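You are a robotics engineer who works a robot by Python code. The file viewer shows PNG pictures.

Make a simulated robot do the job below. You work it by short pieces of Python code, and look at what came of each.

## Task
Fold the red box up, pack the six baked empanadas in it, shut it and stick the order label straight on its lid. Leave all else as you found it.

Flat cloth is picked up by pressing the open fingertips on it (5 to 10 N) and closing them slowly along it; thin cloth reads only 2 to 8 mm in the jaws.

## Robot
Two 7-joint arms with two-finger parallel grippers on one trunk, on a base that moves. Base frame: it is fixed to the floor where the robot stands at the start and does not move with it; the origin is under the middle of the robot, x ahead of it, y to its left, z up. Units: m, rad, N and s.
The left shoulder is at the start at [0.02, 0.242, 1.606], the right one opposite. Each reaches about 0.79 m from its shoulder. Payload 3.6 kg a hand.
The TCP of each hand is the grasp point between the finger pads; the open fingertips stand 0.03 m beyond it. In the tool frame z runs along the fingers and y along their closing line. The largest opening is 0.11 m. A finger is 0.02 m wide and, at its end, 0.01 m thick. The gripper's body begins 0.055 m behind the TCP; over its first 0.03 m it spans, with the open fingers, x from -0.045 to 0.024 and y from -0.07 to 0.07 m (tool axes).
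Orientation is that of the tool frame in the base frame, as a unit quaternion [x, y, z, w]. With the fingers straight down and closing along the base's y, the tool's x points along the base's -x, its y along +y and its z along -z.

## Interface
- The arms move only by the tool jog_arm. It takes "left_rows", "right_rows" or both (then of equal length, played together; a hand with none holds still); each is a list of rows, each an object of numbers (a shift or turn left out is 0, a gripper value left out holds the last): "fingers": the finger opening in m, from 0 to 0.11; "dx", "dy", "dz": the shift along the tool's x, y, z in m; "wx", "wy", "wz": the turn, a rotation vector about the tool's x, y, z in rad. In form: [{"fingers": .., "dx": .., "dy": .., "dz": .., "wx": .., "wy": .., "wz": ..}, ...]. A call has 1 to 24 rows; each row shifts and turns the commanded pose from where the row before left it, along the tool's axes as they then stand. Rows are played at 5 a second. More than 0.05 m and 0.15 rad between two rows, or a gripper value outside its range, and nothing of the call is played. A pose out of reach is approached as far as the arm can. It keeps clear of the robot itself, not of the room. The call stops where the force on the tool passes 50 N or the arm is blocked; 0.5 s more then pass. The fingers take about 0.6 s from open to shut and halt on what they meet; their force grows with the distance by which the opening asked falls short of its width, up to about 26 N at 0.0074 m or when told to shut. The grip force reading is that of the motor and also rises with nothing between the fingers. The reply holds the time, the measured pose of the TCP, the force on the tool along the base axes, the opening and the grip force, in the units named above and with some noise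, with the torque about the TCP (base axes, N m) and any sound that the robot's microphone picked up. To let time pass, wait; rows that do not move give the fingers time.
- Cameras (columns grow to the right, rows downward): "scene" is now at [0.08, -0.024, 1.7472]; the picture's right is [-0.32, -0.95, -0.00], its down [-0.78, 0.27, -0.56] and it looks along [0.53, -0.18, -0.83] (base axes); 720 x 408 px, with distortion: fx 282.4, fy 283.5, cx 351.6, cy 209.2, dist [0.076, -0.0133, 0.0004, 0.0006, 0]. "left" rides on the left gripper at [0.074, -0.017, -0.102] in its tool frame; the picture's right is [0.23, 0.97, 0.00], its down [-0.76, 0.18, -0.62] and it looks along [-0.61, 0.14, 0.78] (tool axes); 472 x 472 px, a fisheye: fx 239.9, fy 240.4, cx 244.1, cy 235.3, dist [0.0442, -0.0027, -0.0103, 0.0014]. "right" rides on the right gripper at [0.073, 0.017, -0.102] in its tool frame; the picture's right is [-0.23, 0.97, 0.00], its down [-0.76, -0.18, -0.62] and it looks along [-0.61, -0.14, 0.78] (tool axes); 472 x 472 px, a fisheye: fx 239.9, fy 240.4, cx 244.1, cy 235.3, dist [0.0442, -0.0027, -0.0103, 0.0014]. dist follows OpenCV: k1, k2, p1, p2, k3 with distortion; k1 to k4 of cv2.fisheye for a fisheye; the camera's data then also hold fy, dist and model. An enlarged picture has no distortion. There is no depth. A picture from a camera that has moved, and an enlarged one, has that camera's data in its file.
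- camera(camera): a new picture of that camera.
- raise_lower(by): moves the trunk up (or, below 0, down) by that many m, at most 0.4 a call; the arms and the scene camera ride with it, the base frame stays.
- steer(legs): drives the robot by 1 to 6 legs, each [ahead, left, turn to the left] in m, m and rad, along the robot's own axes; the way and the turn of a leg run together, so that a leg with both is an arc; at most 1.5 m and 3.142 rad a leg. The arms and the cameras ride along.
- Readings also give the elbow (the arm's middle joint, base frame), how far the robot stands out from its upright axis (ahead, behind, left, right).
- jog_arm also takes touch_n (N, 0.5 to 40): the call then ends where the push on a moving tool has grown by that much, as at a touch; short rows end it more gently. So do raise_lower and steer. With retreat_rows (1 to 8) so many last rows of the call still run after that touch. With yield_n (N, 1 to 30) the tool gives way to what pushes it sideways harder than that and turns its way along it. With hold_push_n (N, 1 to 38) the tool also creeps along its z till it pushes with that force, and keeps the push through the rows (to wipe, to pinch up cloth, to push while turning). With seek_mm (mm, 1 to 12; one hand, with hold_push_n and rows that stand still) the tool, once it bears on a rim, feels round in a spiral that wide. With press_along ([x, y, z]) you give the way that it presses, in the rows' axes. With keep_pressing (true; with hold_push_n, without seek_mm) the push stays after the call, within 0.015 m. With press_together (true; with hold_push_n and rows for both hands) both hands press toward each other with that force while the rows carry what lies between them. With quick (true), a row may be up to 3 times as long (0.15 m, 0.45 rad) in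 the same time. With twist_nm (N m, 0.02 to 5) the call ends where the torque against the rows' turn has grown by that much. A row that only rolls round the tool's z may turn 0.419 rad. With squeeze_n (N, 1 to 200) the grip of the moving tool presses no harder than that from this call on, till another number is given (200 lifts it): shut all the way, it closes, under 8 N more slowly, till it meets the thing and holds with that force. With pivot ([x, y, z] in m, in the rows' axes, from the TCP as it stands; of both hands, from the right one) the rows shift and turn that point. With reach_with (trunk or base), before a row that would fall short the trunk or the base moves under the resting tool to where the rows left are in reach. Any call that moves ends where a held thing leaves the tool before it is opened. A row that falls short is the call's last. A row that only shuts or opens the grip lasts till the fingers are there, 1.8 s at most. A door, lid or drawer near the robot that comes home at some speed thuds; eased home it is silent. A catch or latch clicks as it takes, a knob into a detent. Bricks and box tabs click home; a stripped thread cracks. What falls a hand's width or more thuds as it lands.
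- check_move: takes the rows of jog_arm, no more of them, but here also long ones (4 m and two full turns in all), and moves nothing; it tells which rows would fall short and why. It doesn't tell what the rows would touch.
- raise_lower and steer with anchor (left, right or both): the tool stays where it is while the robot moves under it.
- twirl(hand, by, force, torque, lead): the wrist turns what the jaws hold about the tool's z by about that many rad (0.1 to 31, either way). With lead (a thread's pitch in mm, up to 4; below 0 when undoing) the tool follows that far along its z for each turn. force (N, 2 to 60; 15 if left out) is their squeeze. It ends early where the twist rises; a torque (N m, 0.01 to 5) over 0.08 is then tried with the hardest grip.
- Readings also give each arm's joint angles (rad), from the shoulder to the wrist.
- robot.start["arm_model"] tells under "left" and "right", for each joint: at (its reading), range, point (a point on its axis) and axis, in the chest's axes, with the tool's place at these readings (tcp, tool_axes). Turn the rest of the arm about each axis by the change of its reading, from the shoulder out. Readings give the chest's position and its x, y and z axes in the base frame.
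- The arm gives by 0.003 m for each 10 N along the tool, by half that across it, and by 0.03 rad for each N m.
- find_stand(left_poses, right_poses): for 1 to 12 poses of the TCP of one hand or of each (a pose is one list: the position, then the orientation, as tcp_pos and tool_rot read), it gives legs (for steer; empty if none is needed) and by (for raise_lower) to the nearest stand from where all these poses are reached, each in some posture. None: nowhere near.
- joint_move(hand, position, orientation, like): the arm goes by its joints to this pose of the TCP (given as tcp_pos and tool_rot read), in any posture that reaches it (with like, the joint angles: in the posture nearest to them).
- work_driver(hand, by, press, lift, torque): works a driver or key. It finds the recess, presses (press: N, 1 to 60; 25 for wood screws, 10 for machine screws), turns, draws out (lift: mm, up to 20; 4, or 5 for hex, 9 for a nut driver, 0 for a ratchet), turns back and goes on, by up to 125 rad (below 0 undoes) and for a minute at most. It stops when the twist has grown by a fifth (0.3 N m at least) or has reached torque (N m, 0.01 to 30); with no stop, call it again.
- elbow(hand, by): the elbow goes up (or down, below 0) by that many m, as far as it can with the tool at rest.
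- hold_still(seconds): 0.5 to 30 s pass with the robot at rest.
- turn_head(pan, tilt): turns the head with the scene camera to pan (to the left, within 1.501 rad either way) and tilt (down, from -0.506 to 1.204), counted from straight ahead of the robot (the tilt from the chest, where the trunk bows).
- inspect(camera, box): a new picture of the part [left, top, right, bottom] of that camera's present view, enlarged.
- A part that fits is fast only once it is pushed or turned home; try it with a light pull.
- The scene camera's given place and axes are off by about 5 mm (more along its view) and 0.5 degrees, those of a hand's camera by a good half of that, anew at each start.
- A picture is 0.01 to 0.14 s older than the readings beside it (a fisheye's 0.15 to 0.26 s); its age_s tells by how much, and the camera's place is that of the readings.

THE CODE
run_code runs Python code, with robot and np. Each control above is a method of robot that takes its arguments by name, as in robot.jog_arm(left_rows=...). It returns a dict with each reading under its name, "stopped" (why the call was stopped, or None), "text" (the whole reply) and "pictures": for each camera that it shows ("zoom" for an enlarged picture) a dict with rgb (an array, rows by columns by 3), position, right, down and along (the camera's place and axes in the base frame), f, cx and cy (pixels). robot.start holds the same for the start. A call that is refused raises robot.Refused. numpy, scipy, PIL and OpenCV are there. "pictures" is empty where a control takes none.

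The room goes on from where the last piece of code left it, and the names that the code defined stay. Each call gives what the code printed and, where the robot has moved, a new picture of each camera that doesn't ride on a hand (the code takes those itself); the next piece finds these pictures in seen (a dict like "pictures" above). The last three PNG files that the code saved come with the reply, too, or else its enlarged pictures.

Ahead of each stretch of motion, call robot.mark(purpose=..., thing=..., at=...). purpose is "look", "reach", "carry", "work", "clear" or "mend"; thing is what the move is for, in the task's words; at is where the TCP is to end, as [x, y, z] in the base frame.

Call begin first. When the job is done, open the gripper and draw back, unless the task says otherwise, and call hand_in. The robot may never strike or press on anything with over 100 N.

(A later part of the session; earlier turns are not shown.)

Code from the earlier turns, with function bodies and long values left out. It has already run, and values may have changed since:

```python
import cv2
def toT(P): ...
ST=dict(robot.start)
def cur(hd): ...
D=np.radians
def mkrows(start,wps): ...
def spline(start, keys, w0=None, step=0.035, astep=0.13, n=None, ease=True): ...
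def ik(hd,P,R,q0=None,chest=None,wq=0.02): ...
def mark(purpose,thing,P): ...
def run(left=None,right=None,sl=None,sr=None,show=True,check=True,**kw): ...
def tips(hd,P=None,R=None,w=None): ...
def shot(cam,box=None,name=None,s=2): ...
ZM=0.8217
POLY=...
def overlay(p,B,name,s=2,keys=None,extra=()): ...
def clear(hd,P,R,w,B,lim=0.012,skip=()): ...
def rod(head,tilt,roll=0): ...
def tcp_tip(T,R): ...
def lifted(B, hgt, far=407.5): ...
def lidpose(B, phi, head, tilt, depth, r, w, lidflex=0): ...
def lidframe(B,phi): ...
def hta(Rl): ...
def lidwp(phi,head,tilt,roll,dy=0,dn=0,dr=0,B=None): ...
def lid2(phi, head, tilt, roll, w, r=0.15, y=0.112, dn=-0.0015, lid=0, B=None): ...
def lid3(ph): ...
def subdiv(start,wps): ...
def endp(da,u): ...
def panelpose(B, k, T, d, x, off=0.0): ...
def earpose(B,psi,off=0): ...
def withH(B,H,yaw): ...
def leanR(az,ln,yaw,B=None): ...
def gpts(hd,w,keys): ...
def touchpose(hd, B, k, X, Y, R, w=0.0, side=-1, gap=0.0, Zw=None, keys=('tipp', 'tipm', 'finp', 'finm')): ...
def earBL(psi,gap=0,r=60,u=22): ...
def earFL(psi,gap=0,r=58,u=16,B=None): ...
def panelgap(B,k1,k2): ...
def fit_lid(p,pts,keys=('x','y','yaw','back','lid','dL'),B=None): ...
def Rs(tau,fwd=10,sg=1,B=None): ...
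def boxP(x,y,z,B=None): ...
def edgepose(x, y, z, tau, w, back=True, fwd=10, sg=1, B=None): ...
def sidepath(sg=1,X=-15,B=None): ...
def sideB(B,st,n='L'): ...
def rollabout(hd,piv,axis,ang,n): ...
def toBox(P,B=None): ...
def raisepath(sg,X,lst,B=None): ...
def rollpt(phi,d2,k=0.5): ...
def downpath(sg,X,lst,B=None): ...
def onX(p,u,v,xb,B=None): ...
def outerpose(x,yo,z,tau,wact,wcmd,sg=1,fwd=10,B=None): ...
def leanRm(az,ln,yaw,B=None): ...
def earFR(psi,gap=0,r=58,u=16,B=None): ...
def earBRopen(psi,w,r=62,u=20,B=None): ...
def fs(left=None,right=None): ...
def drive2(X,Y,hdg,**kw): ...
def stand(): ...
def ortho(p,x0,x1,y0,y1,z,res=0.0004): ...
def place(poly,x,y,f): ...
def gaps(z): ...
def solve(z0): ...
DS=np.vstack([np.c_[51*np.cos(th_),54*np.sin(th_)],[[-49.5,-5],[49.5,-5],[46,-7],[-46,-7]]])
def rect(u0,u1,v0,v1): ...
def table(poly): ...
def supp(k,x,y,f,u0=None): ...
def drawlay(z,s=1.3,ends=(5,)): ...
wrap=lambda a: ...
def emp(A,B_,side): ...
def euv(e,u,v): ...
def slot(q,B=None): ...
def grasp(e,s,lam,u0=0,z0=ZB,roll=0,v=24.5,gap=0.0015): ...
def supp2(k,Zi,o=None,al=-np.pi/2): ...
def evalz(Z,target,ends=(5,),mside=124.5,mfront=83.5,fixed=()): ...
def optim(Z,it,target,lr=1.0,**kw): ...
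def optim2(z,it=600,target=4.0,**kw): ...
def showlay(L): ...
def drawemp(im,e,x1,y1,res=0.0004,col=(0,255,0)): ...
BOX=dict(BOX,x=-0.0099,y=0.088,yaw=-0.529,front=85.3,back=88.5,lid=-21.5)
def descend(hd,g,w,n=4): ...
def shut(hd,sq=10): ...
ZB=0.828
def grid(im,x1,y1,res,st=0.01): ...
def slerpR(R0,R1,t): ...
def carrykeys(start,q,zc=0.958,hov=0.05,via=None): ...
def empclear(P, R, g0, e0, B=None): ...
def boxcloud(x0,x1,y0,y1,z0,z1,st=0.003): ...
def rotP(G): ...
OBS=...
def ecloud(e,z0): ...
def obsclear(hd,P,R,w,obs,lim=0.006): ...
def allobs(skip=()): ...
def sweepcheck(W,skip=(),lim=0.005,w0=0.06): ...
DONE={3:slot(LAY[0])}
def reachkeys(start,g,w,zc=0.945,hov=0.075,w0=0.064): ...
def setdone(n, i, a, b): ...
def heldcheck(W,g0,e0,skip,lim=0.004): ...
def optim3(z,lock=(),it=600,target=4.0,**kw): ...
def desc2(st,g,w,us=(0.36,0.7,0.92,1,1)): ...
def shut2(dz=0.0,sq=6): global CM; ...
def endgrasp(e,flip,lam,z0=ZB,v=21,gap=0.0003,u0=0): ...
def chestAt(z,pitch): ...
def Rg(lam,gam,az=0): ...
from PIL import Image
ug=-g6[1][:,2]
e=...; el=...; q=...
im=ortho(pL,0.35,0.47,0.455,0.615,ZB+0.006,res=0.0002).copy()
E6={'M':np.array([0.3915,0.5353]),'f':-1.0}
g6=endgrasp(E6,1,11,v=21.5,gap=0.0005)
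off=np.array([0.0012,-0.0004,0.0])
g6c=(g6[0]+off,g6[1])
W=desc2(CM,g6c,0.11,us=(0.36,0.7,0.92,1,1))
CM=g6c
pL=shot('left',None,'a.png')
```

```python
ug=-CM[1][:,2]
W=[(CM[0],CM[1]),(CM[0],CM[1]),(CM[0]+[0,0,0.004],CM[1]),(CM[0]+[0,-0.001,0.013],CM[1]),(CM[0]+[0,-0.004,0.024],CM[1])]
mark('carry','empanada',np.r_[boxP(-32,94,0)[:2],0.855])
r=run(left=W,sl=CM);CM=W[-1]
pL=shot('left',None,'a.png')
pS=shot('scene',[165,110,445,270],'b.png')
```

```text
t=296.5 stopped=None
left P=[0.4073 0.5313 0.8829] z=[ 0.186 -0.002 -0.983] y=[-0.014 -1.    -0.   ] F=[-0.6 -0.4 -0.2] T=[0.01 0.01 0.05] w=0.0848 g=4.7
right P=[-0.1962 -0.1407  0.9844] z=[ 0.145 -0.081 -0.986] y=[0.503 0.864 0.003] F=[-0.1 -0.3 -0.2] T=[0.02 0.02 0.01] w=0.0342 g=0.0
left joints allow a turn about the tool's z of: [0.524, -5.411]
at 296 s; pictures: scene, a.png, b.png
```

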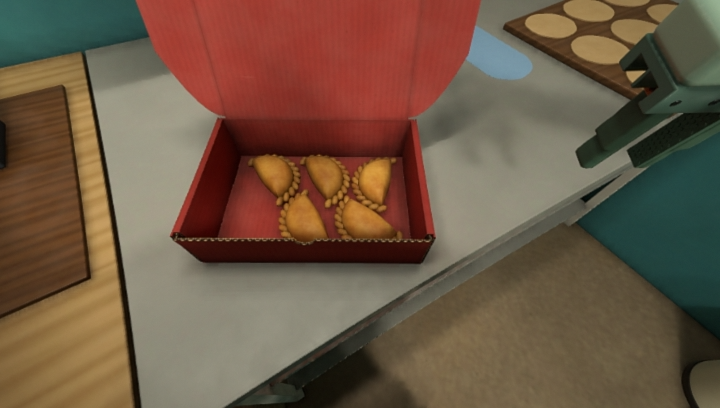

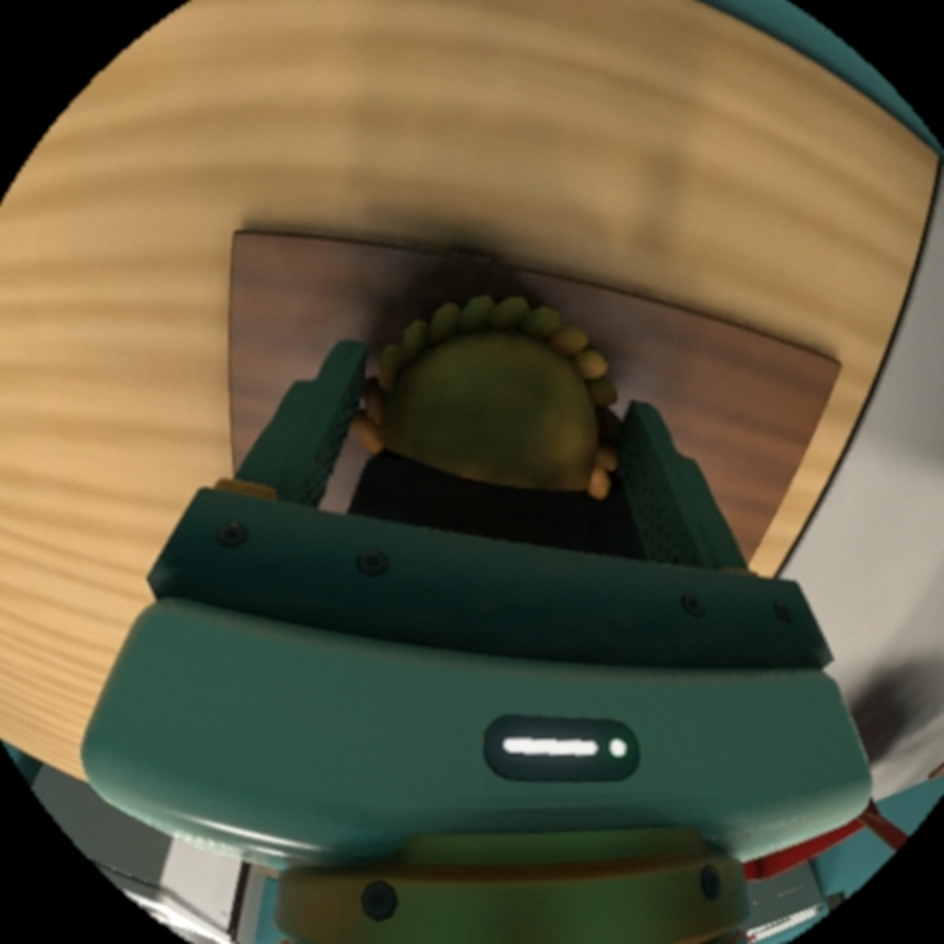

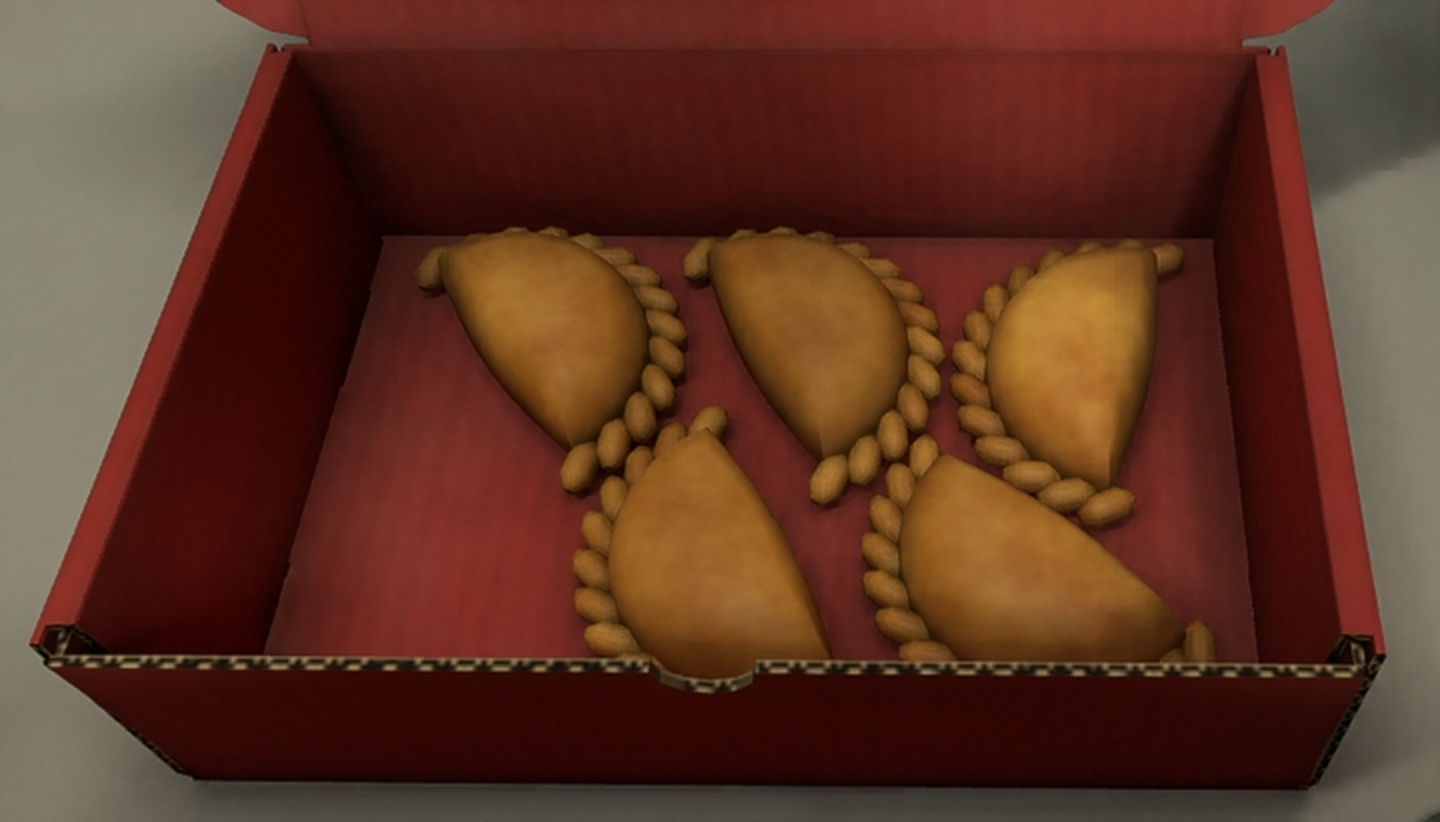

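```python
from scipy.optimize import minimize
def outl(e): 
    q=np.array([euv(e,u,v) for u,v in DS[[*range(31),31,34,33,32]]]);return q
def dens(q,st=0.002):
    o=[]
    for a,b in zip(q,np.roll(q,-1,0)):
        n=max(1,int(np.linalg.norm(b-a)/st));o+=[a+(b-a)*i/n for i in range(n)]
    return np.array(o)
oth={n:outl(e).astype(np.float32) for n,e in DONE.items()}
o6={'in%d'%n:ecloud(e,0.8235) for n,e in DONE.items()}
def ev6(z,pr=False):
    e=slot([z[0],z[1],D(z[2])]);q=outl(e);qb=np.array([toBox(np.r_[a,0.83])[:2] for a in q])
    if abs(qb).max()<1: qb=qb*1000
    dfront=qb[:,0].min()+89;dside=130-qb[:,1].max()
    de=min(-cv2.pointPolygonTest(c*1000,(float(a[0]*1000),float(a[1]*1000)),True) for c in oth.values() for a in dens(q,0.004))
    g=endgrasp(e,1,11,z0=0.8235,v=20.5,gap=0.001)
    c=[c for c in clear('left',g[0],g[1],0.104,BOX,0.02,skip=('base','lid','tuck','dR','dL','back','sR','t1R','t2R','eBR','eFR')) if c[2]!='table']+obsclear('left',g[0],g[1],0.104,o6,0.02)
    c=sorted(c)
    if pr: print(z,'front %.1f side %.1f emp %.1f'%(dfront,dside,de),c[:6])
    return min(dfront-4,dside-4,de+1,c[0][0] if c else 20)
print(ev6([-32.1,93.7,116],True))
best=[]
for f in (106,111,116,121,126):
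    for x in (-36,-32,-28,-24,-20):
        for y in (90,93,96):
            best.append((ev6([x,y,f]),x,y,f))
best.sort(reverse=True)
for b in best[:5]: print(b[0]);ev6(b[1:],True)
```

```text
[-32.1, 93.7, 116] front 16.1 side 4.9 emp 1.8 [(-2.0, 'finm', 'front'), (0.4, 'tipm', 'front'), (0.6, 'carm', 'front'), (4.1, 'tipp', 't2L'), (4.9, 'finp', 't2L'), (7.5, 'tipp', 'eBL')]
-2.0
0.22471162589818583
(-28, 93, 116) front 20.2 side 5.6 emp -0.8 [(0.9, 'finm', 'front'), (2.4, 'carm', 'front'), (4.0, 'tipm', 'front'), (4.8, 'tipp', 't2L'), (5.6, 'finp', 't2L'), (8.2, 'tipp', 'eBL')]
-1.2
(-28, 96, 111) front 18.4 side 3.3 emp -1.6 [(-1.2, 'finm', 'front'), (0.7, 'carm', 'front'), (2.4, 'tipm', 'front'), (6.4, 'tipp', 't2L'), (7.9, 'finp', 't2L'), (10.0, 'tipp', 'eBL')]
-1.4000000000000057
(-24, 96, 116) front 24.2 side 2.6 emp -0.8 [(1.9, 'tipp', 't2L'), (2.8, 'finp', 't2L'), (5.0, 'finm', 'front'), (5.3, 'tipp', 'eBL'), (5.8, 'carm', 'front'), (6.1, 'finp', 'eBL')]
-1.4000000000000057
(-28, 96, 116) front 20.2 side 2.6 emp 1.6 [(1.4, 'finm', 'front'), (1.9, 'tipp', 't2L'), (2.4, 'carm', 'front'), (2.8, 'finp', 't2L'), (3.7, 'tipm', 'front'), (5.3, 'tipp', 'eBL')]
-1.6605671380793292
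(-32, 93, 121) front 17.9 side 4.8 emp -2.7 [(0.3, 'finm', 'front'), (0.9, 'finp', 't2L'), (1.1, 'tipp', 't2L'), (1.9, 'tipm', 'front'), (2.3, 'carm', 'front'), (3.7, 'finp', 'eBL')]
at 296 s; pictures: none, as the robot has not moved
```

```python
e6=slot([-27.5,93.3,D(116)]);q6=endgrasp(e6,1,11,z0=0.8235,v=20.3,gap=0.001);print(e6,q6[0])
uq=-q6[1][:,2]
keys=[((0.402,0.47,0.897),slerpR(CM[1],q6[1],0.02)),((0.375,0.39,0.925),slerpR(CM[1],q6[1],0.12)),((0.24,0.345,0.95),slerpR(CM[1],q6[1],0.42)),((0.09,0.26,0.958),slerpR(CM[1],q6[1],0.85)),(q6[0]+uq*0.102+[0.008,0.008,0],q6[1]),(q6[0]+uq*0.075,q6[1])]
W=spline(CM,keys,step=0.033,astep=0.11);print(len(W))
sweepcheck(W,skip=(5,6),lim=0.012,w0=0.085)
heldcheck(W,g6,E6,skip=(5,6),lim=0.012)
q=None
for w_ in W+[q6]:
    q,e,el=ik('left',w_[0],w_[1],q);print(q,round(e,4),el)
print(robot.check_move(left_rows=mkrows(CM,W[:23]+[q6]))['text'])
```

```text
{'M': array([0.0116, 0.158 ]), 'f': np.float64(85.69053263757945)} [0.0127 0.1725 0.8559]
22
  near [0.3906 0.4214 0.9124] [(6.9, 'finm', 'printer'), (7.0, 'tipm', 'printer')]
  near [0.3794 0.3959 0.9224] [(8.1, 'tipm', 'printer')]
  held near [0.3988 0.4528 0.9019] [(6.7, 'printer'), (36.9, 'label')]
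  held near [0.3906 0.4214 0.9124] [(1.4, 'printer'), (27.6, 'label')]
  held near [0.3794 0.3959 0.9224] [(11.2, 'printer'), (33.7, 'label')]
[ 1.6178  0.8898 -0.4449  0.7228  1.4867 -2.2026 -2.3051] 0.0 [0.0955 0.5127 0.9861]
[ 1.5988  0.8654 -0.4496  0.8096  1.5432 -2.2757 -2.1611] 0.0 [0.0971 0.5058 0.9805]
[ 1.5953  0.8375 -0.4664  0.8836  1.6023 -2.3521 -1.9938] 0.0 [0.0992 0.4973 0.9775]
[ 1.6044  0.8109 -0.5025  0.9582  1.686  -2.4418 -1.7884] 0.0 [0.1016 0.4884 0.9771]
[ 1.619   0.8039 -0.5611  1.0347  1.7975 -2.5237 -1.5812] 0.0 [0.1027 0.4847 0.9788]
[ 1.6356  0.8405 -0.6577  1.1364  1.9445 -2.5815 -1.3463] 0.0 [0.101  0.4934 0.9826]
[ 1.6735  0.9207 -0.8042  1.2889  2.125  -2.6062 -1.0811] 0.0 [0.0956 0.5139 0.9918]
[ 1.7374  1.003  -0.9508  1.4538  2.2779 -2.6075 -0.8309] 0.0 [0.0884 0.5349 1.0046]
[ 1.8192  1.0646 -1.0818  1.6038  2.3975 -2.6036 -0.5983] 0.0 [0.0816 0.5505 1.018 ]
[ 1.906   1.0952 -1.1954  1.7204  2.4883 -2.599  -0.3859] 0.0 [0.0775 0.5581 1.0301]
[ 1.9914  1.1003 -1.2972  1.8067  2.5599 -2.5903 -0.186 ] 0.0 [0.0761 0.5594 1.0415]
[ 2.0741  1.0921 -1.3892  1.8815  2.6229 -2.5744  0.0044] 0.0 [0.0759 0.5576 1.0529]
[ 2.1493  1.0713 -1.4689  1.9449  2.676  -2.5484  0.1833] 0.0 [0.0768 0.5528 1.0645]
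[ 2.2139  1.0383 -1.5346  1.9965  2.7183 -2.5111  0.3497] 0.0 [0.0786 0.5449 1.0761]
[ 2.2663  0.9937 -1.5864  2.0358  2.7496 -2.4627  0.5035] 0.0 [0.0811 0.5337 1.0877]
[ 2.3065  0.9381 -1.6255  2.0618  2.7705 -2.4049  0.6453] 0.0 [0.0841 0.5192 1.0991]
[ 2.3292  0.8659 -1.6464  2.0727  2.7796 -2.3432  0.7589] 0.0 [0.0878 0.499  1.1096]
[ 2.3364  0.7581 -1.654   2.0525  2.7777 -2.2768  0.8543] 0.0 [0.0922 0.4673 1.1202]
[ 2.3394  0.6461 -1.6595  2.0115  2.7734 -2.2167  0.9375] 0.0 [0.0935 0.4334 1.1292]
[ 2.3446  0.566  -1.6663  1.9793  2.7715 -2.1693  1.0067] 0.0 [0.0919 0.4091 1.1355]
[ 2.3249  0.5429 -1.6684  1.9941  2.7414 -2.1333  1.0417] 0.0 [0.0931 0.4009 1.1317]
[ 2.2823  0.5402 -1.6697  2.0194  2.6865 -2.1053  1.0523] 0.0 [0.097  0.3978 1.1207]
[ 2.092   0.5918 -1.697   2.1141  2.4413 -2.0282  1.0578] 0.0 [0.1105 0.4067 1.0668]
every row is in reach
at 296 s; pictures: scene
```

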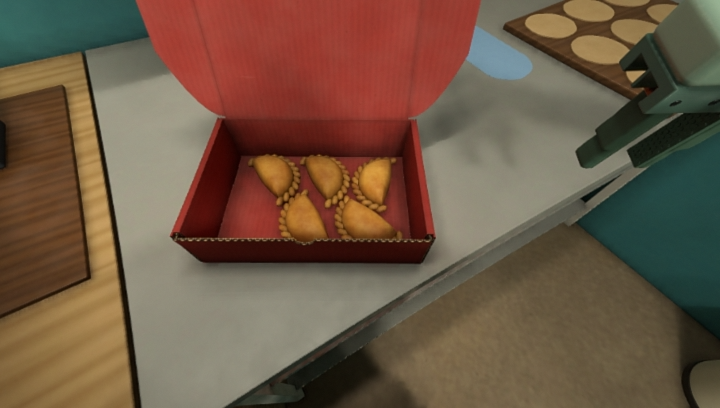

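```python
keys=[((0.408,0.47,0.899),slerpR(CM[1],q6[1],0.0)),((0.395,0.395,0.925),slerpR(CM[1],q6[1],0.08)),((0.335,0.352,0.94),slerpR(CM[1],q6[1],0.24)),((0.23,0.335,0.951),slerpR(CM[1],q6[1],0.47)),((0.09,0.26,0.958),slerpR(CM[1],q6[1],0.86)),(q6[0]+uq*0.102+[0.008,0.008,0],q6[1]),(q6[0]+uq*0.075,q6[1])]
W=spline(CM,keys,step=0.033,astep=0.11);print(len(W))
sweepcheck(W,skip=(5,6),lim=0.012,w0=0.085)
heldcheck(W,g6,E6,skip=(5,6),lim=0.012)
assert len(W)<=24
r=run(left=W,sl=CM);CM=W[-1][:2]
print(ST['left_joint angles'],toT(ST['left_elbow']))
pL=shot('left',None,'a.png')
pS=shot('scene',[130,40,450,270],'b.png')
```

```text
23
  held near [0.4033 0.4256 0.9138] [(10.1, 'printer'), (38.6, 'label')]
  held near [0.3966 0.3994 0.9234] [(8.6, 'printer'), (41.1, 'label')]
t=299.4 stopped=stopped in row 9 (left hand): the arm was blocked (hand on something outside); the commanded pose is now the measured one
left P=[0.35  0.377 0.929] z=[ 0.19   0.061 -0.98 ] y=[ 0.297 -0.955 -0.002] F=[ 1.2 -0.2 -0.7] T=[ 0.03  0.01 -0.02] w=0.0814 g=4.2
right P=[-0.1952 -0.1397  0.9855] z=[ 0.144 -0.077 -0.987] y=[0.503 0.864 0.006] F=[ 0.   0.4 -0.1] T=[ 0.   -0.01 -0.03] w=0.0342 g=0.0
left joints allow a turn about the tool's z of: [1.92, -4.363]
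the left wrist leant on something, up to 35 N
stops so far: 1
stopped in row 9 (left hand): the arm was blocked (hand on something outside); the commanded pose is now the measured one
[1.676, 0.902, -0.791, 1.229, 2.04, -2.552, -1.203] [0.0962 0.5104 0.9878]
at 299 s; pictures: scene, a.png, b.png
```

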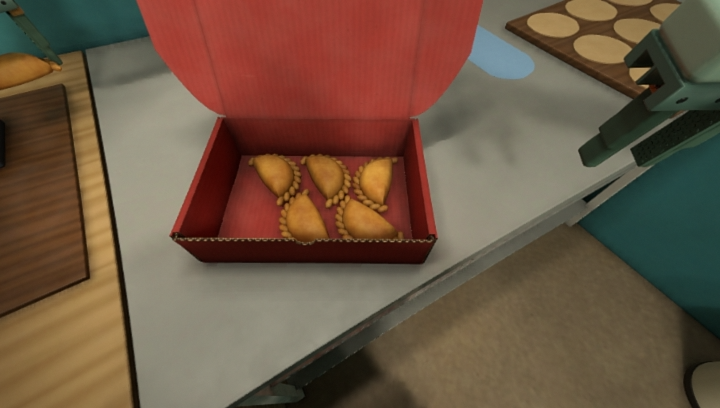

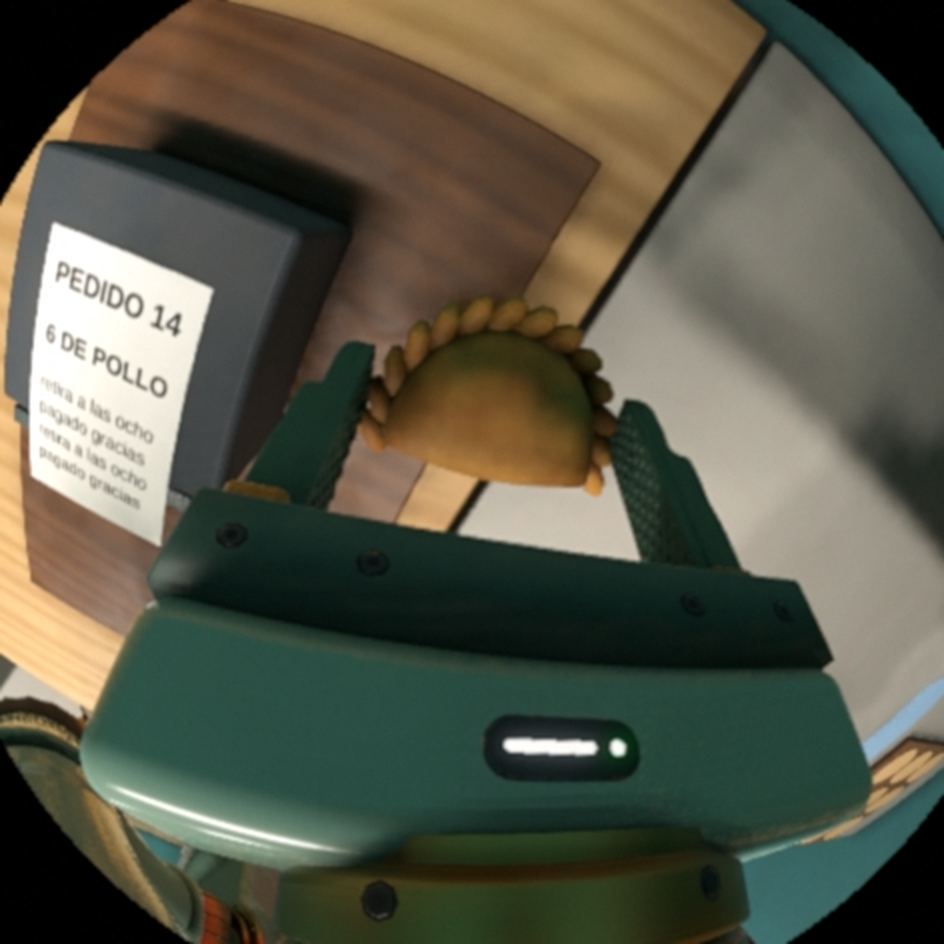

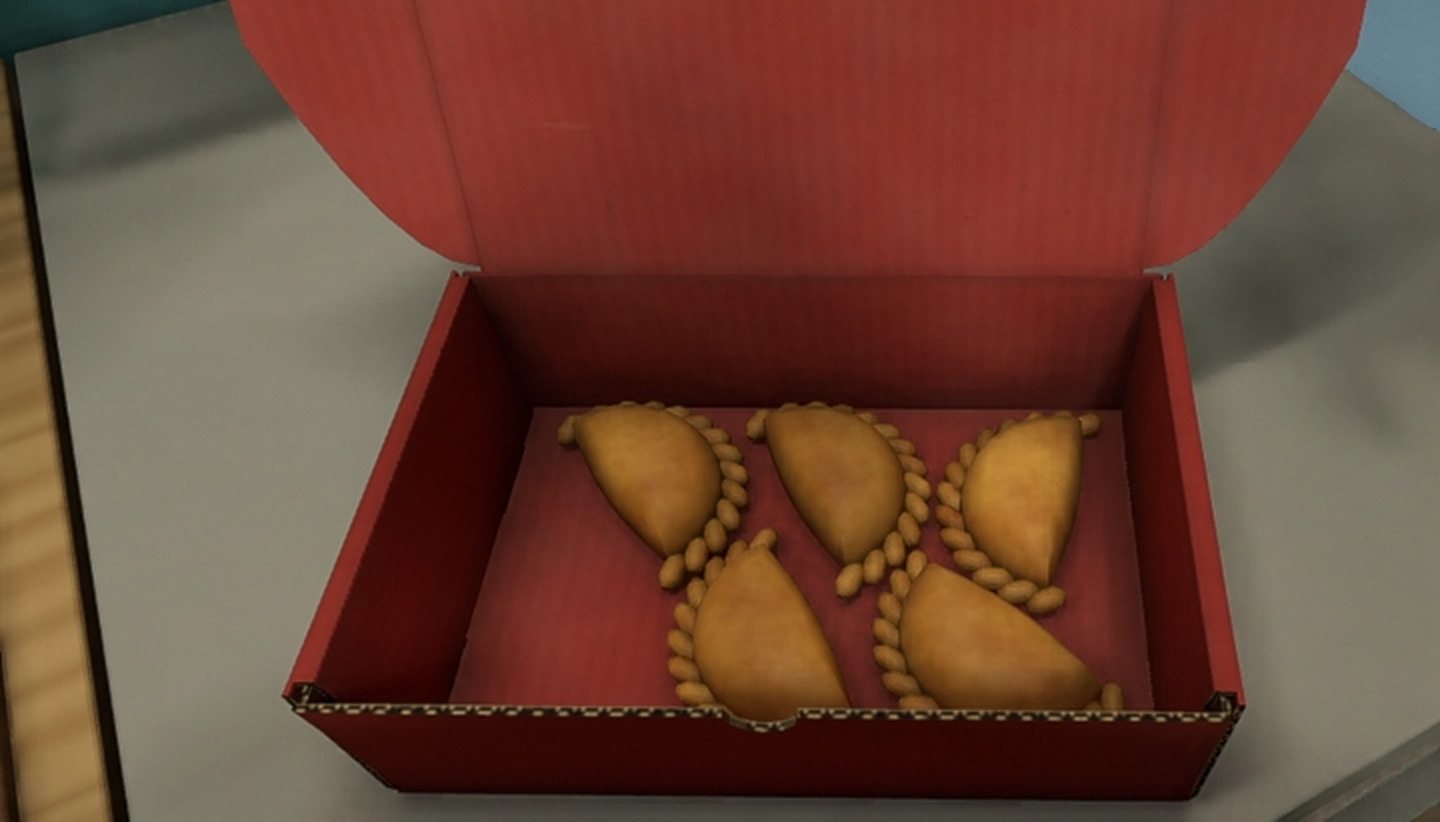

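```python
OBS['shelf']=boxcloud(0.312,0.40,0.0,0.325,1.135,1.159,st=0.006)
CM=cur('left');print(CM[0]-0.19*CM[1][:,2],stand())
keys=[(CM[0]+[-0.045,0.003,0.002],slerpR(CM[1],q6[1],0.05)),((0.21,0.35,0.948),slerpR(CM[1],q6[1],0.38)),((0.09,0.265,0.958),slerpR(CM[1],q6[1],0.84)),(q6[0]+uq*0.102+[0.008,0.008,0],q6[1]),(q6[0]+uq*0.075,q6[1])]
W=spline(CM,keys,step=0.033,astep=0.11);print(len(W))
sweepcheck(W,skip=(5,6),lim=0.02,w0=0.082)
heldcheck(W,g6,E6,skip=(5,6),lim=0.015)
q=None
for w_ in W+[q6]:
    q,e,el=ik('left',w_[0],w_[1],q);print(w_[0]-0.19*w_[1][:,2],round(e,4),el)
print(robot.check_move(left_rows=mkrows(CM,W[:23]+[q6]))['text'])
```

```text
[0.3139 0.3654 1.1152] (array([-0.4353,  0.2751]), np.float64(-29.76515745704627))
17
  near [0.3312 0.3791 0.9295] [(-10.3, 'wrist2', 'shelf')]
  near [0.302  0.38   0.9312] [(-0.6, 'wrist2', 'shelf')]
  near [0.276  0.3764 0.9348] [(6.9, 'wrist2', 'shelf')]
  near [0.2517 0.3685 0.94  ] [(17.3, 'wrist2', 'shelf')]
[0.2954 0.3666 1.1157] 0.0 [0.0915 0.5289 0.9896]
[0.2669 0.3659 1.1174] 0.0 [0.0815 0.5522 0.9961]
[0.2425 0.359  1.121 ] 0.0 [0.075  0.5655 1.0065]
[0.2202 0.348  1.1262] 0.0 [0.0716 0.5716 1.0181]
[0.1991 0.3349 1.1314] 0.0 [0.0702 0.5734 1.0299]
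[0.1786 0.3217 1.1348] 0.0 [0.0696 0.573  1.0411]
[0.1581 0.3074 1.1375] 0.0 [0.0703 0.5698 1.0523]
[0.1381 0.2912 1.14  ] 0.0 [0.0724 0.5627 1.0641]
[0.1189 0.2734 1.1421] 0.0 [0.0757 0.552  1.0764]
[0.1007 0.2544 1.1437] 0.0 [0.0796 0.5378 1.0886]
[0.084  0.2345 1.1444] 0.0 [0.0835 0.5206 1.1003]
[0.0667 0.2109 1.1444] 0.0 [0.0882 0.4975 1.1104]
[0.0491 0.1795 1.1442] 0.0 [0.0926 0.4647 1.1203]
[0.0331 0.1491 1.1437] 0.0 [0.0937 0.4317 1.1284]
[0.0203 0.1284 1.1429] 0.0 [0.0921 0.4087 1.134 ]
[0.0122 0.123  1.1327] 0.0 [0.0936 0.4008 1.1298]
[0.0089 0.1221 1.116 ] 0.0 [0.0975 0.3977 1.1189]
[0.01   0.1364 1.0424] 0.0 [0.1114 0.4066 1.0649]
every row is in reach
at 299 s; pictures: scene
```

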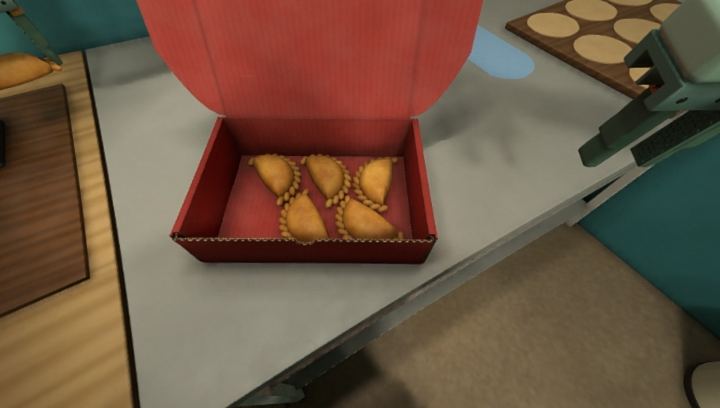

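```python
keys=[(CM[0]+[-0.018,0.009,-0.002],CM[1]),(CM[0]+[-0.06,0.009,0.003],slerpR(CM[1],q6[1],0.06)),((0.205,0.355,0.948),slerpR(CM[1],q6[1],0.38)),((0.09,0.265,0.958),slerpR(CM[1],q6[1],0.84)),(q6[0]+uq*0.102+[0.008,0.008,0],q6[1]),(q6[0]+uq*0.075,q6[1])]
W=spline(CM,keys,step=0.033,astep=0.11);print(len(W))
sweepcheck(W,skip=(5,6),lim=0.015,w0=0.082)
heldcheck(W,g6,E6,skip=(5,6),lim=0.015)
mark('carry','empanada',q6[0])
r=run(left=W,sl=CM);CM=W[-1][:2]
print(ST['left_joint angles'],toT(ST['left_elbow']))
pL=shot('left',None,'a.png')
pS=shot('scene',[130,40,450,270],'b.png')
```

```text
17
  near [0.3334 0.3859 0.927 ] [(-3.7, 'wrist2', 'shelf')]
  near [0.302  0.386  0.9301] [(5.3, 'wrist2', 'shelf')]
  near [0.2746 0.3847 0.9345] [(14.6, 'wrist2', 'shelf')]
t=303.2 stopped=None
left P=[0.0113 0.1599 0.9294] z=[ 0.011  0.192 -0.981] y=[ 0.997 -0.076 -0.003] F=[ 0.   0.5 -0.3] T=[-0.03 -0.    0.02] w=0.0814 g=4.6
right P=[-0.195  -0.1394  0.9858] z=[ 0.145 -0.08  -0.986] y=[0.503 0.864 0.004] F=[0.6 0.3 0.4] T=[0.03 0.01 0.01] w=0.0342 g=0.0
left joints allow a turn about the tool's z of: [4.363, -2.618]
stops so far: 1
[2.41, 0.52, -1.801, 2.018, 2.674, -1.958, 0.923] [0.0853 0.4023 1.1495]
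at 303 s; pictures: scene, a.png, b.png
```

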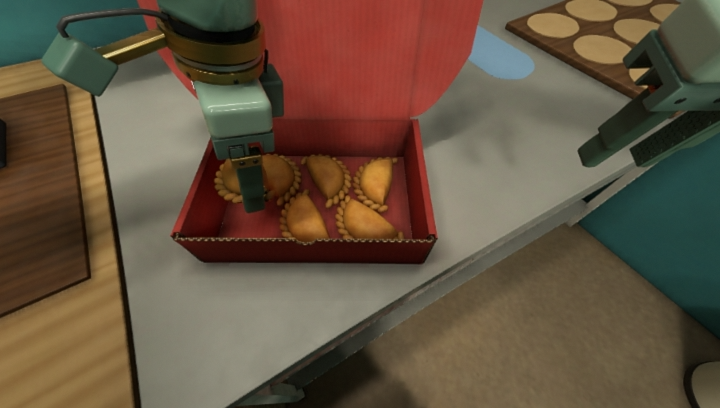

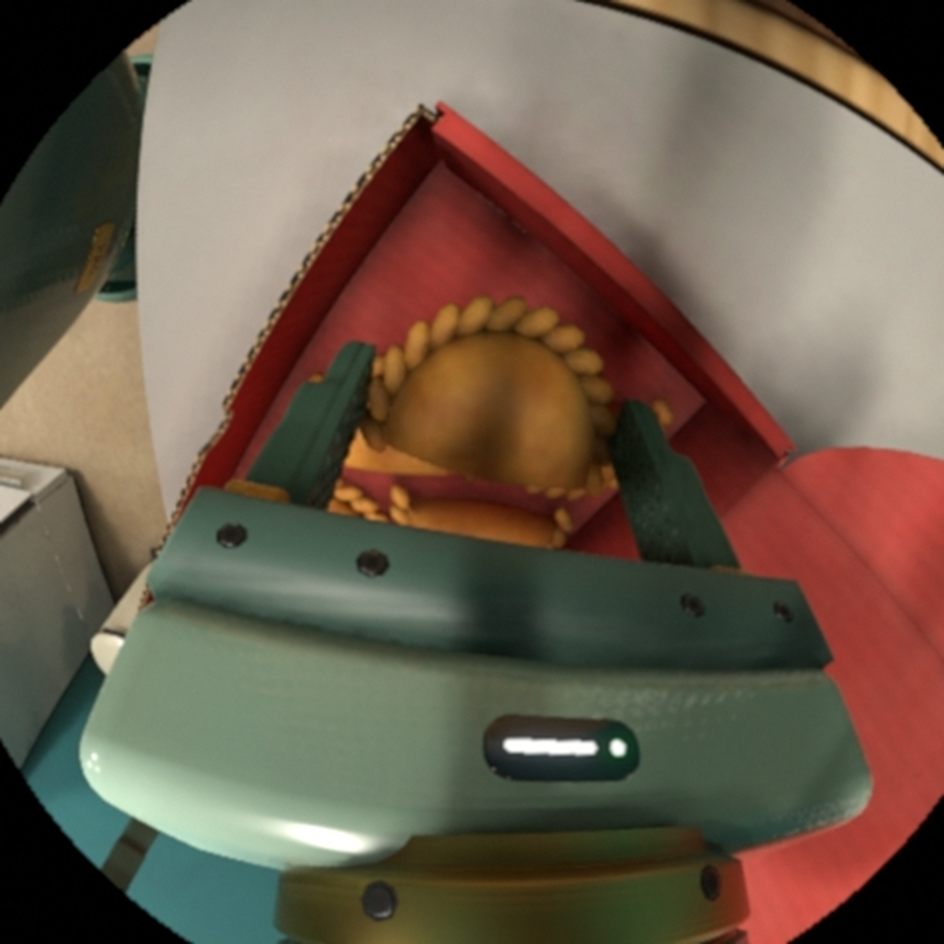

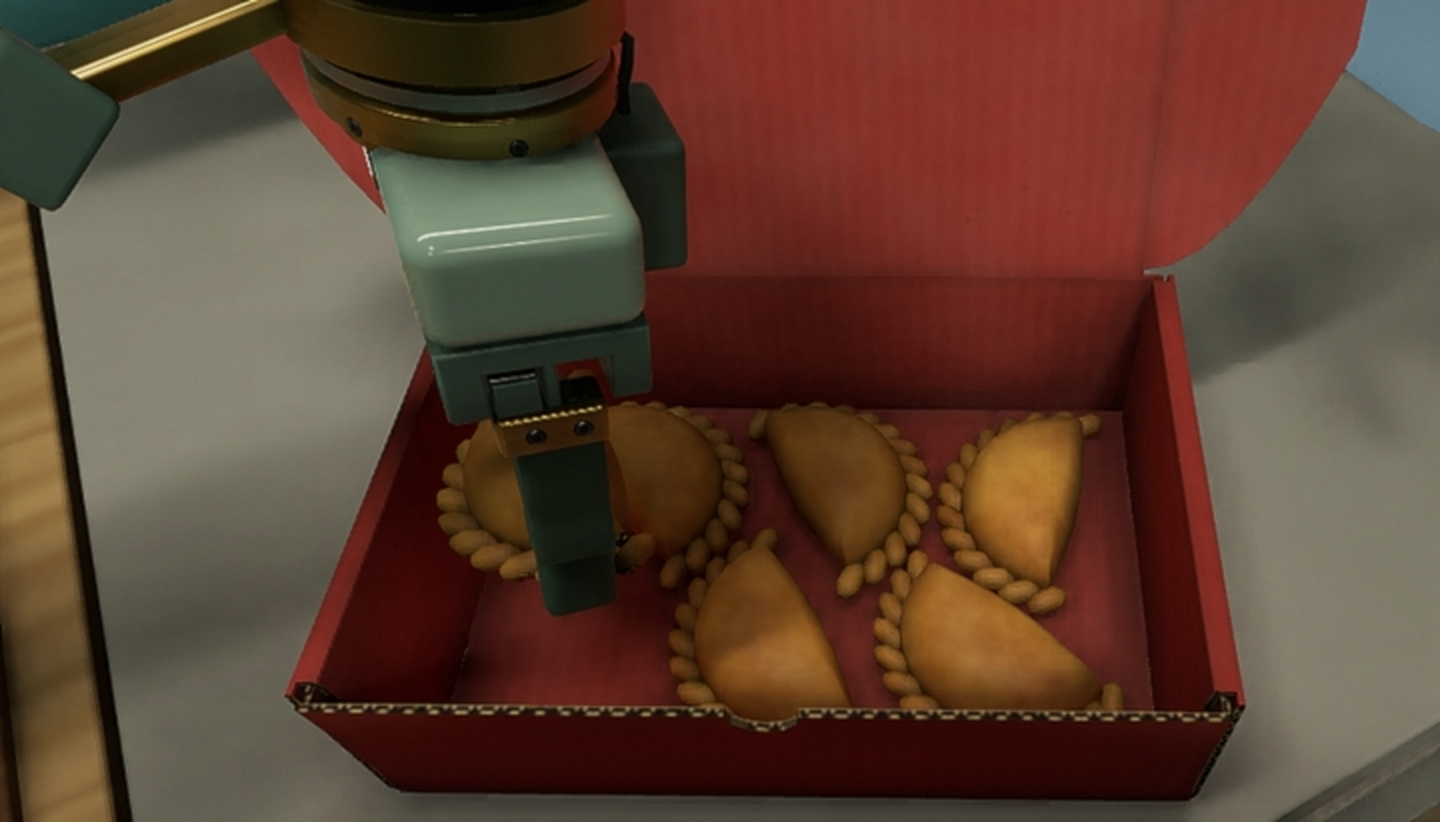

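```python
im=ortho(pL,-0.10,0.16,0.05,0.30,0.897,res=0.0003).copy()
def pix(q,x1,y1,res): return np.round(np.c_[(y1-q[:,1])/res,(x1-q[:,0])/res]).astype(np.int32)
for yy in (130,139.5):
    q=np.array([boxP(x,y,0)[:2] for x,y in ((-90.6,-yy),(-90.6,yy),(90.6,yy),(90.6,-yy))]);cv2.polylines(im,[pix(q,0.16,0.30,0.0003)],True,(0,255,255),1)
Image.fromarray(im).save('a.png')
im=ortho(pL,-0.10,0.16,0.05,0.30,0.8235,res=0.0003).copy()
q=np.array([boxP(x,y,0)[:2] for x,y in ((-89,-130),(-89,130),(89,130),(89,-130))]);cv2.polylines(im,[pix(q,0.16,0.30,0.0003)],True,(0,255,255),1)
drawemp(im,e6,0.16,0.30,res=0.0003,col=(255,255,0))
Image.fromarray(im).save('b.png')
print(q6[0]+uq*0.075)
```

```text
[0.0116 0.1583 0.9295]
at 303 s; pictures: a.png, b.png
```

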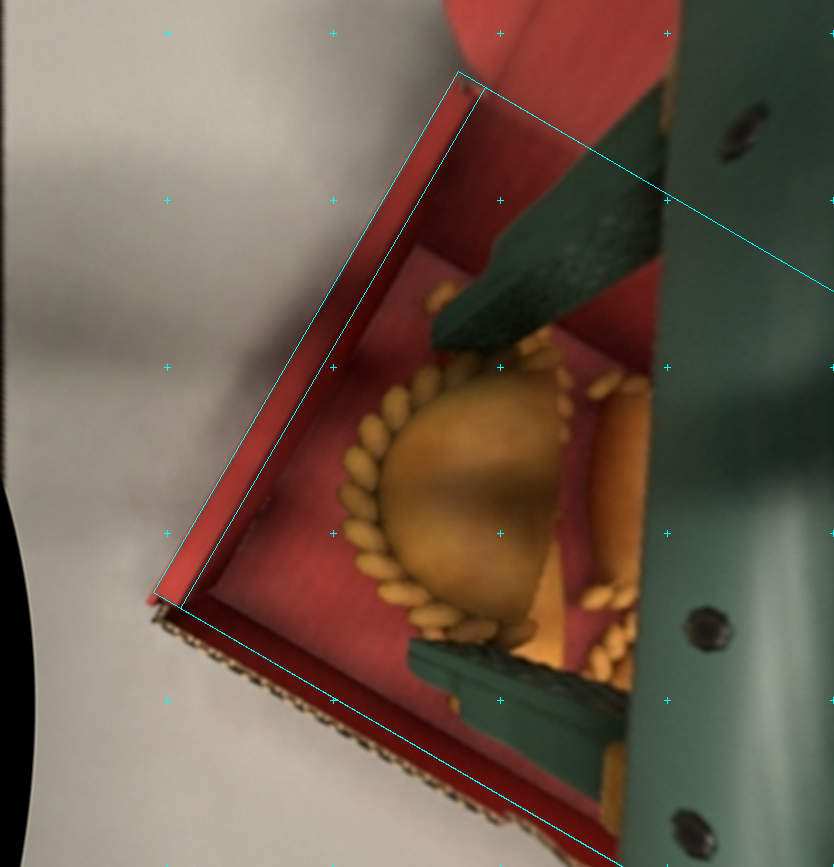

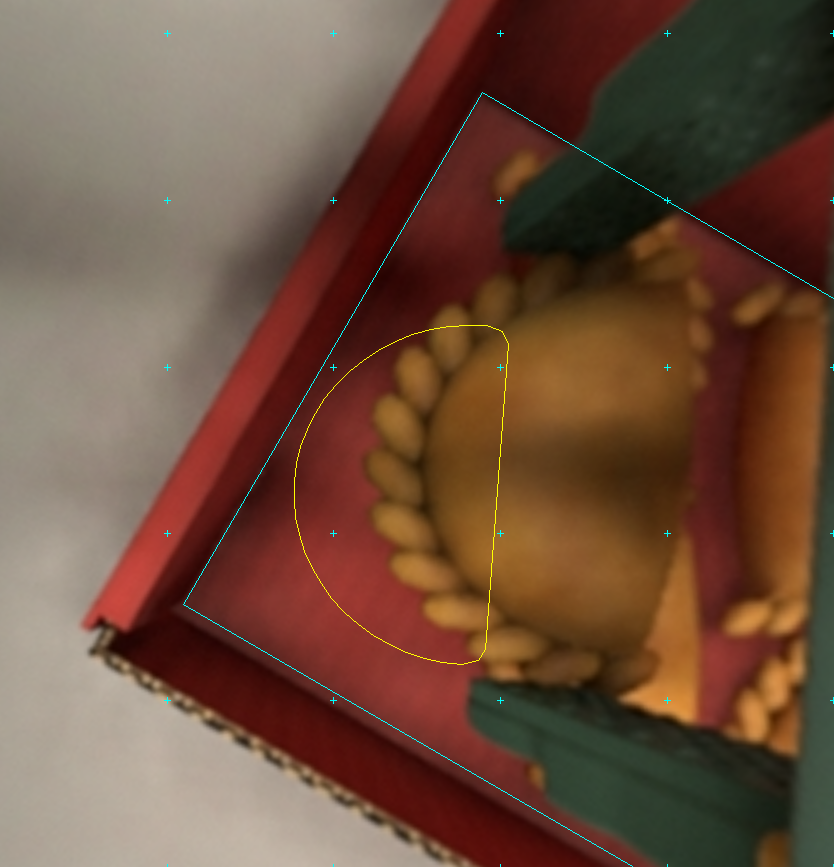

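```python
q6c=(q6[0]+[0.0,-0.0012,0.0005],q6[1])
W=desc2(CM,q6c,None,us=(0.22,0.52,0.78,0.94,1,1))
r=run(left=W,sl=CM);CM=q6c
print(q6[0])
pL=shot('left',None,'a.png')
pS=shot('scene',[130,40,450,270],'b.png')
```

```text
t=304.5 stopped=None
left P=[0.0131 0.1718 0.8582] z=[ 0.013  0.191 -0.982] y=[ 0.997 -0.078 -0.002] F=[-0.6 -0.6 -0.2] T=[-0.03 -0.01  0.03] w=0.0814 g=4.3
right P=[-0.1949 -0.1396  0.9857] z=[ 0.145 -0.08  -0.986] y=[0.503 0.864 0.004] F=[-0.8  0.3  0.1] T=[-0.02  0.02  0.01] w=0.0342 g=0.0
left joints allow a turn about the tool's z of: [4.712, -2.793]
stops so far: 1
[0.0127 0.1725 0.8559]
at 305 s; pictures: scene, a.png, b.png
```

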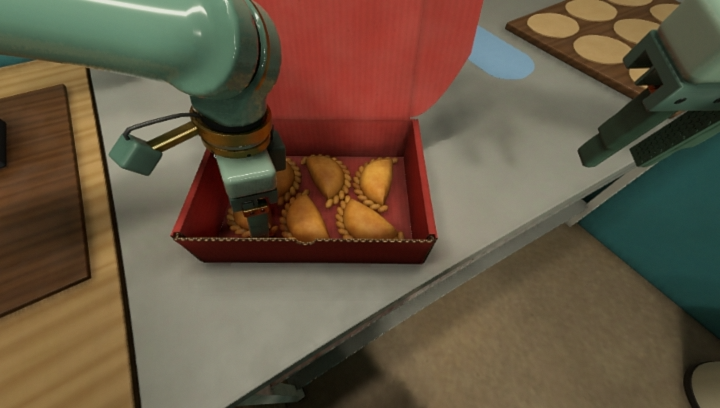

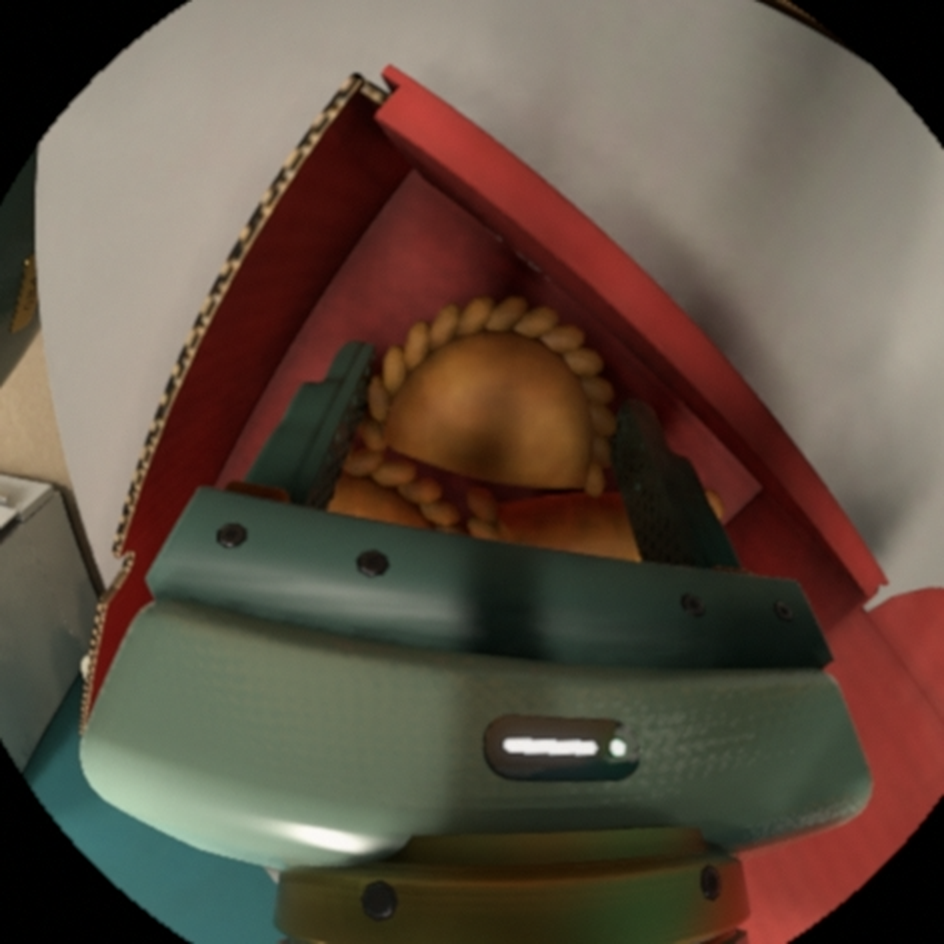

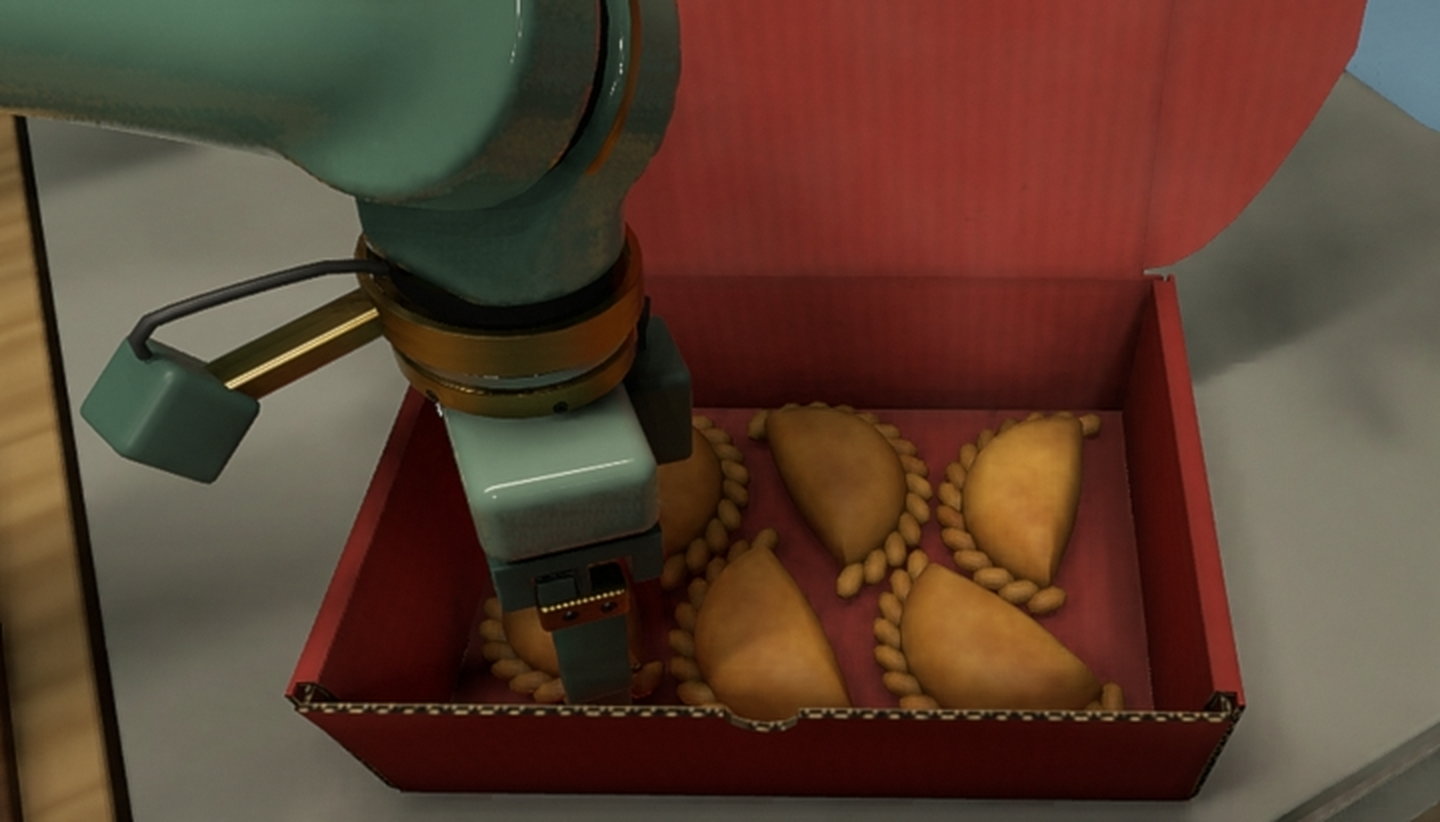

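```python
for k in ('lid','tuck','dL','dR','front','back','t1L','t2L','sL'): print(k,np.round(np.array(POLY[k]),1).tolist())
print(ZM)
pF=shot('scene',None,'a.png')
overlay(pF,BOX,'b.png',keys=('lid','dL','dR','front','t1L','t1R'))
```

```text
lid [[163.3, -126.7], [341.0, -126.7], [341.0, 126.7], [163.3, 126.7]]
tuck [[341.0, -122.0], [387.0, -122.0], [401.0, -116.0], [407.5, -102.0], [407.5, 102.0], [401.0, 116.0], [387.0, 122.0], [341.0, 122.0]]
dL [[166.0, 126.7], [168.0, 138.0], [174.0, 148.0], [183.0, 158.0], [200.0, 170.0], [220.0, 181.0], [240.0, 190.0], [312.5, 190.0], [334.5, 126.7]]
dR [[166.0, -126.7], [168.0, -138.0], [174.0, -148.0], [183.0, -158.0], [200.0, -170.0], [220.0, -181.0], [240.0, -190.0], [312.5, -190.0], [334.5, -126.7]]
front [[-90.6, -135.0], [-163.3, -135.0], [-163.3, 135.0], [-90.6, 135.0]]
back [[90.6, -135.0], [163.3, -135.0], [163.3, 135.0], [90.6, 135.0]]
t1L [[-88.0, 211.3], [-88.0, 217.8], [88.0, 217.8], [88.0, 211.3]]
t2L [[-88.0, 217.8], [-85.4, 288.6], [85.4, 288.6], [88.0, 217.8]]
sL [[-92.5, 138.0], [-92.5, 211.3], [92.5, 211.3], [92.5, 138.0]]
0.8217
at 305 s; pictures: a.png, b.png
```

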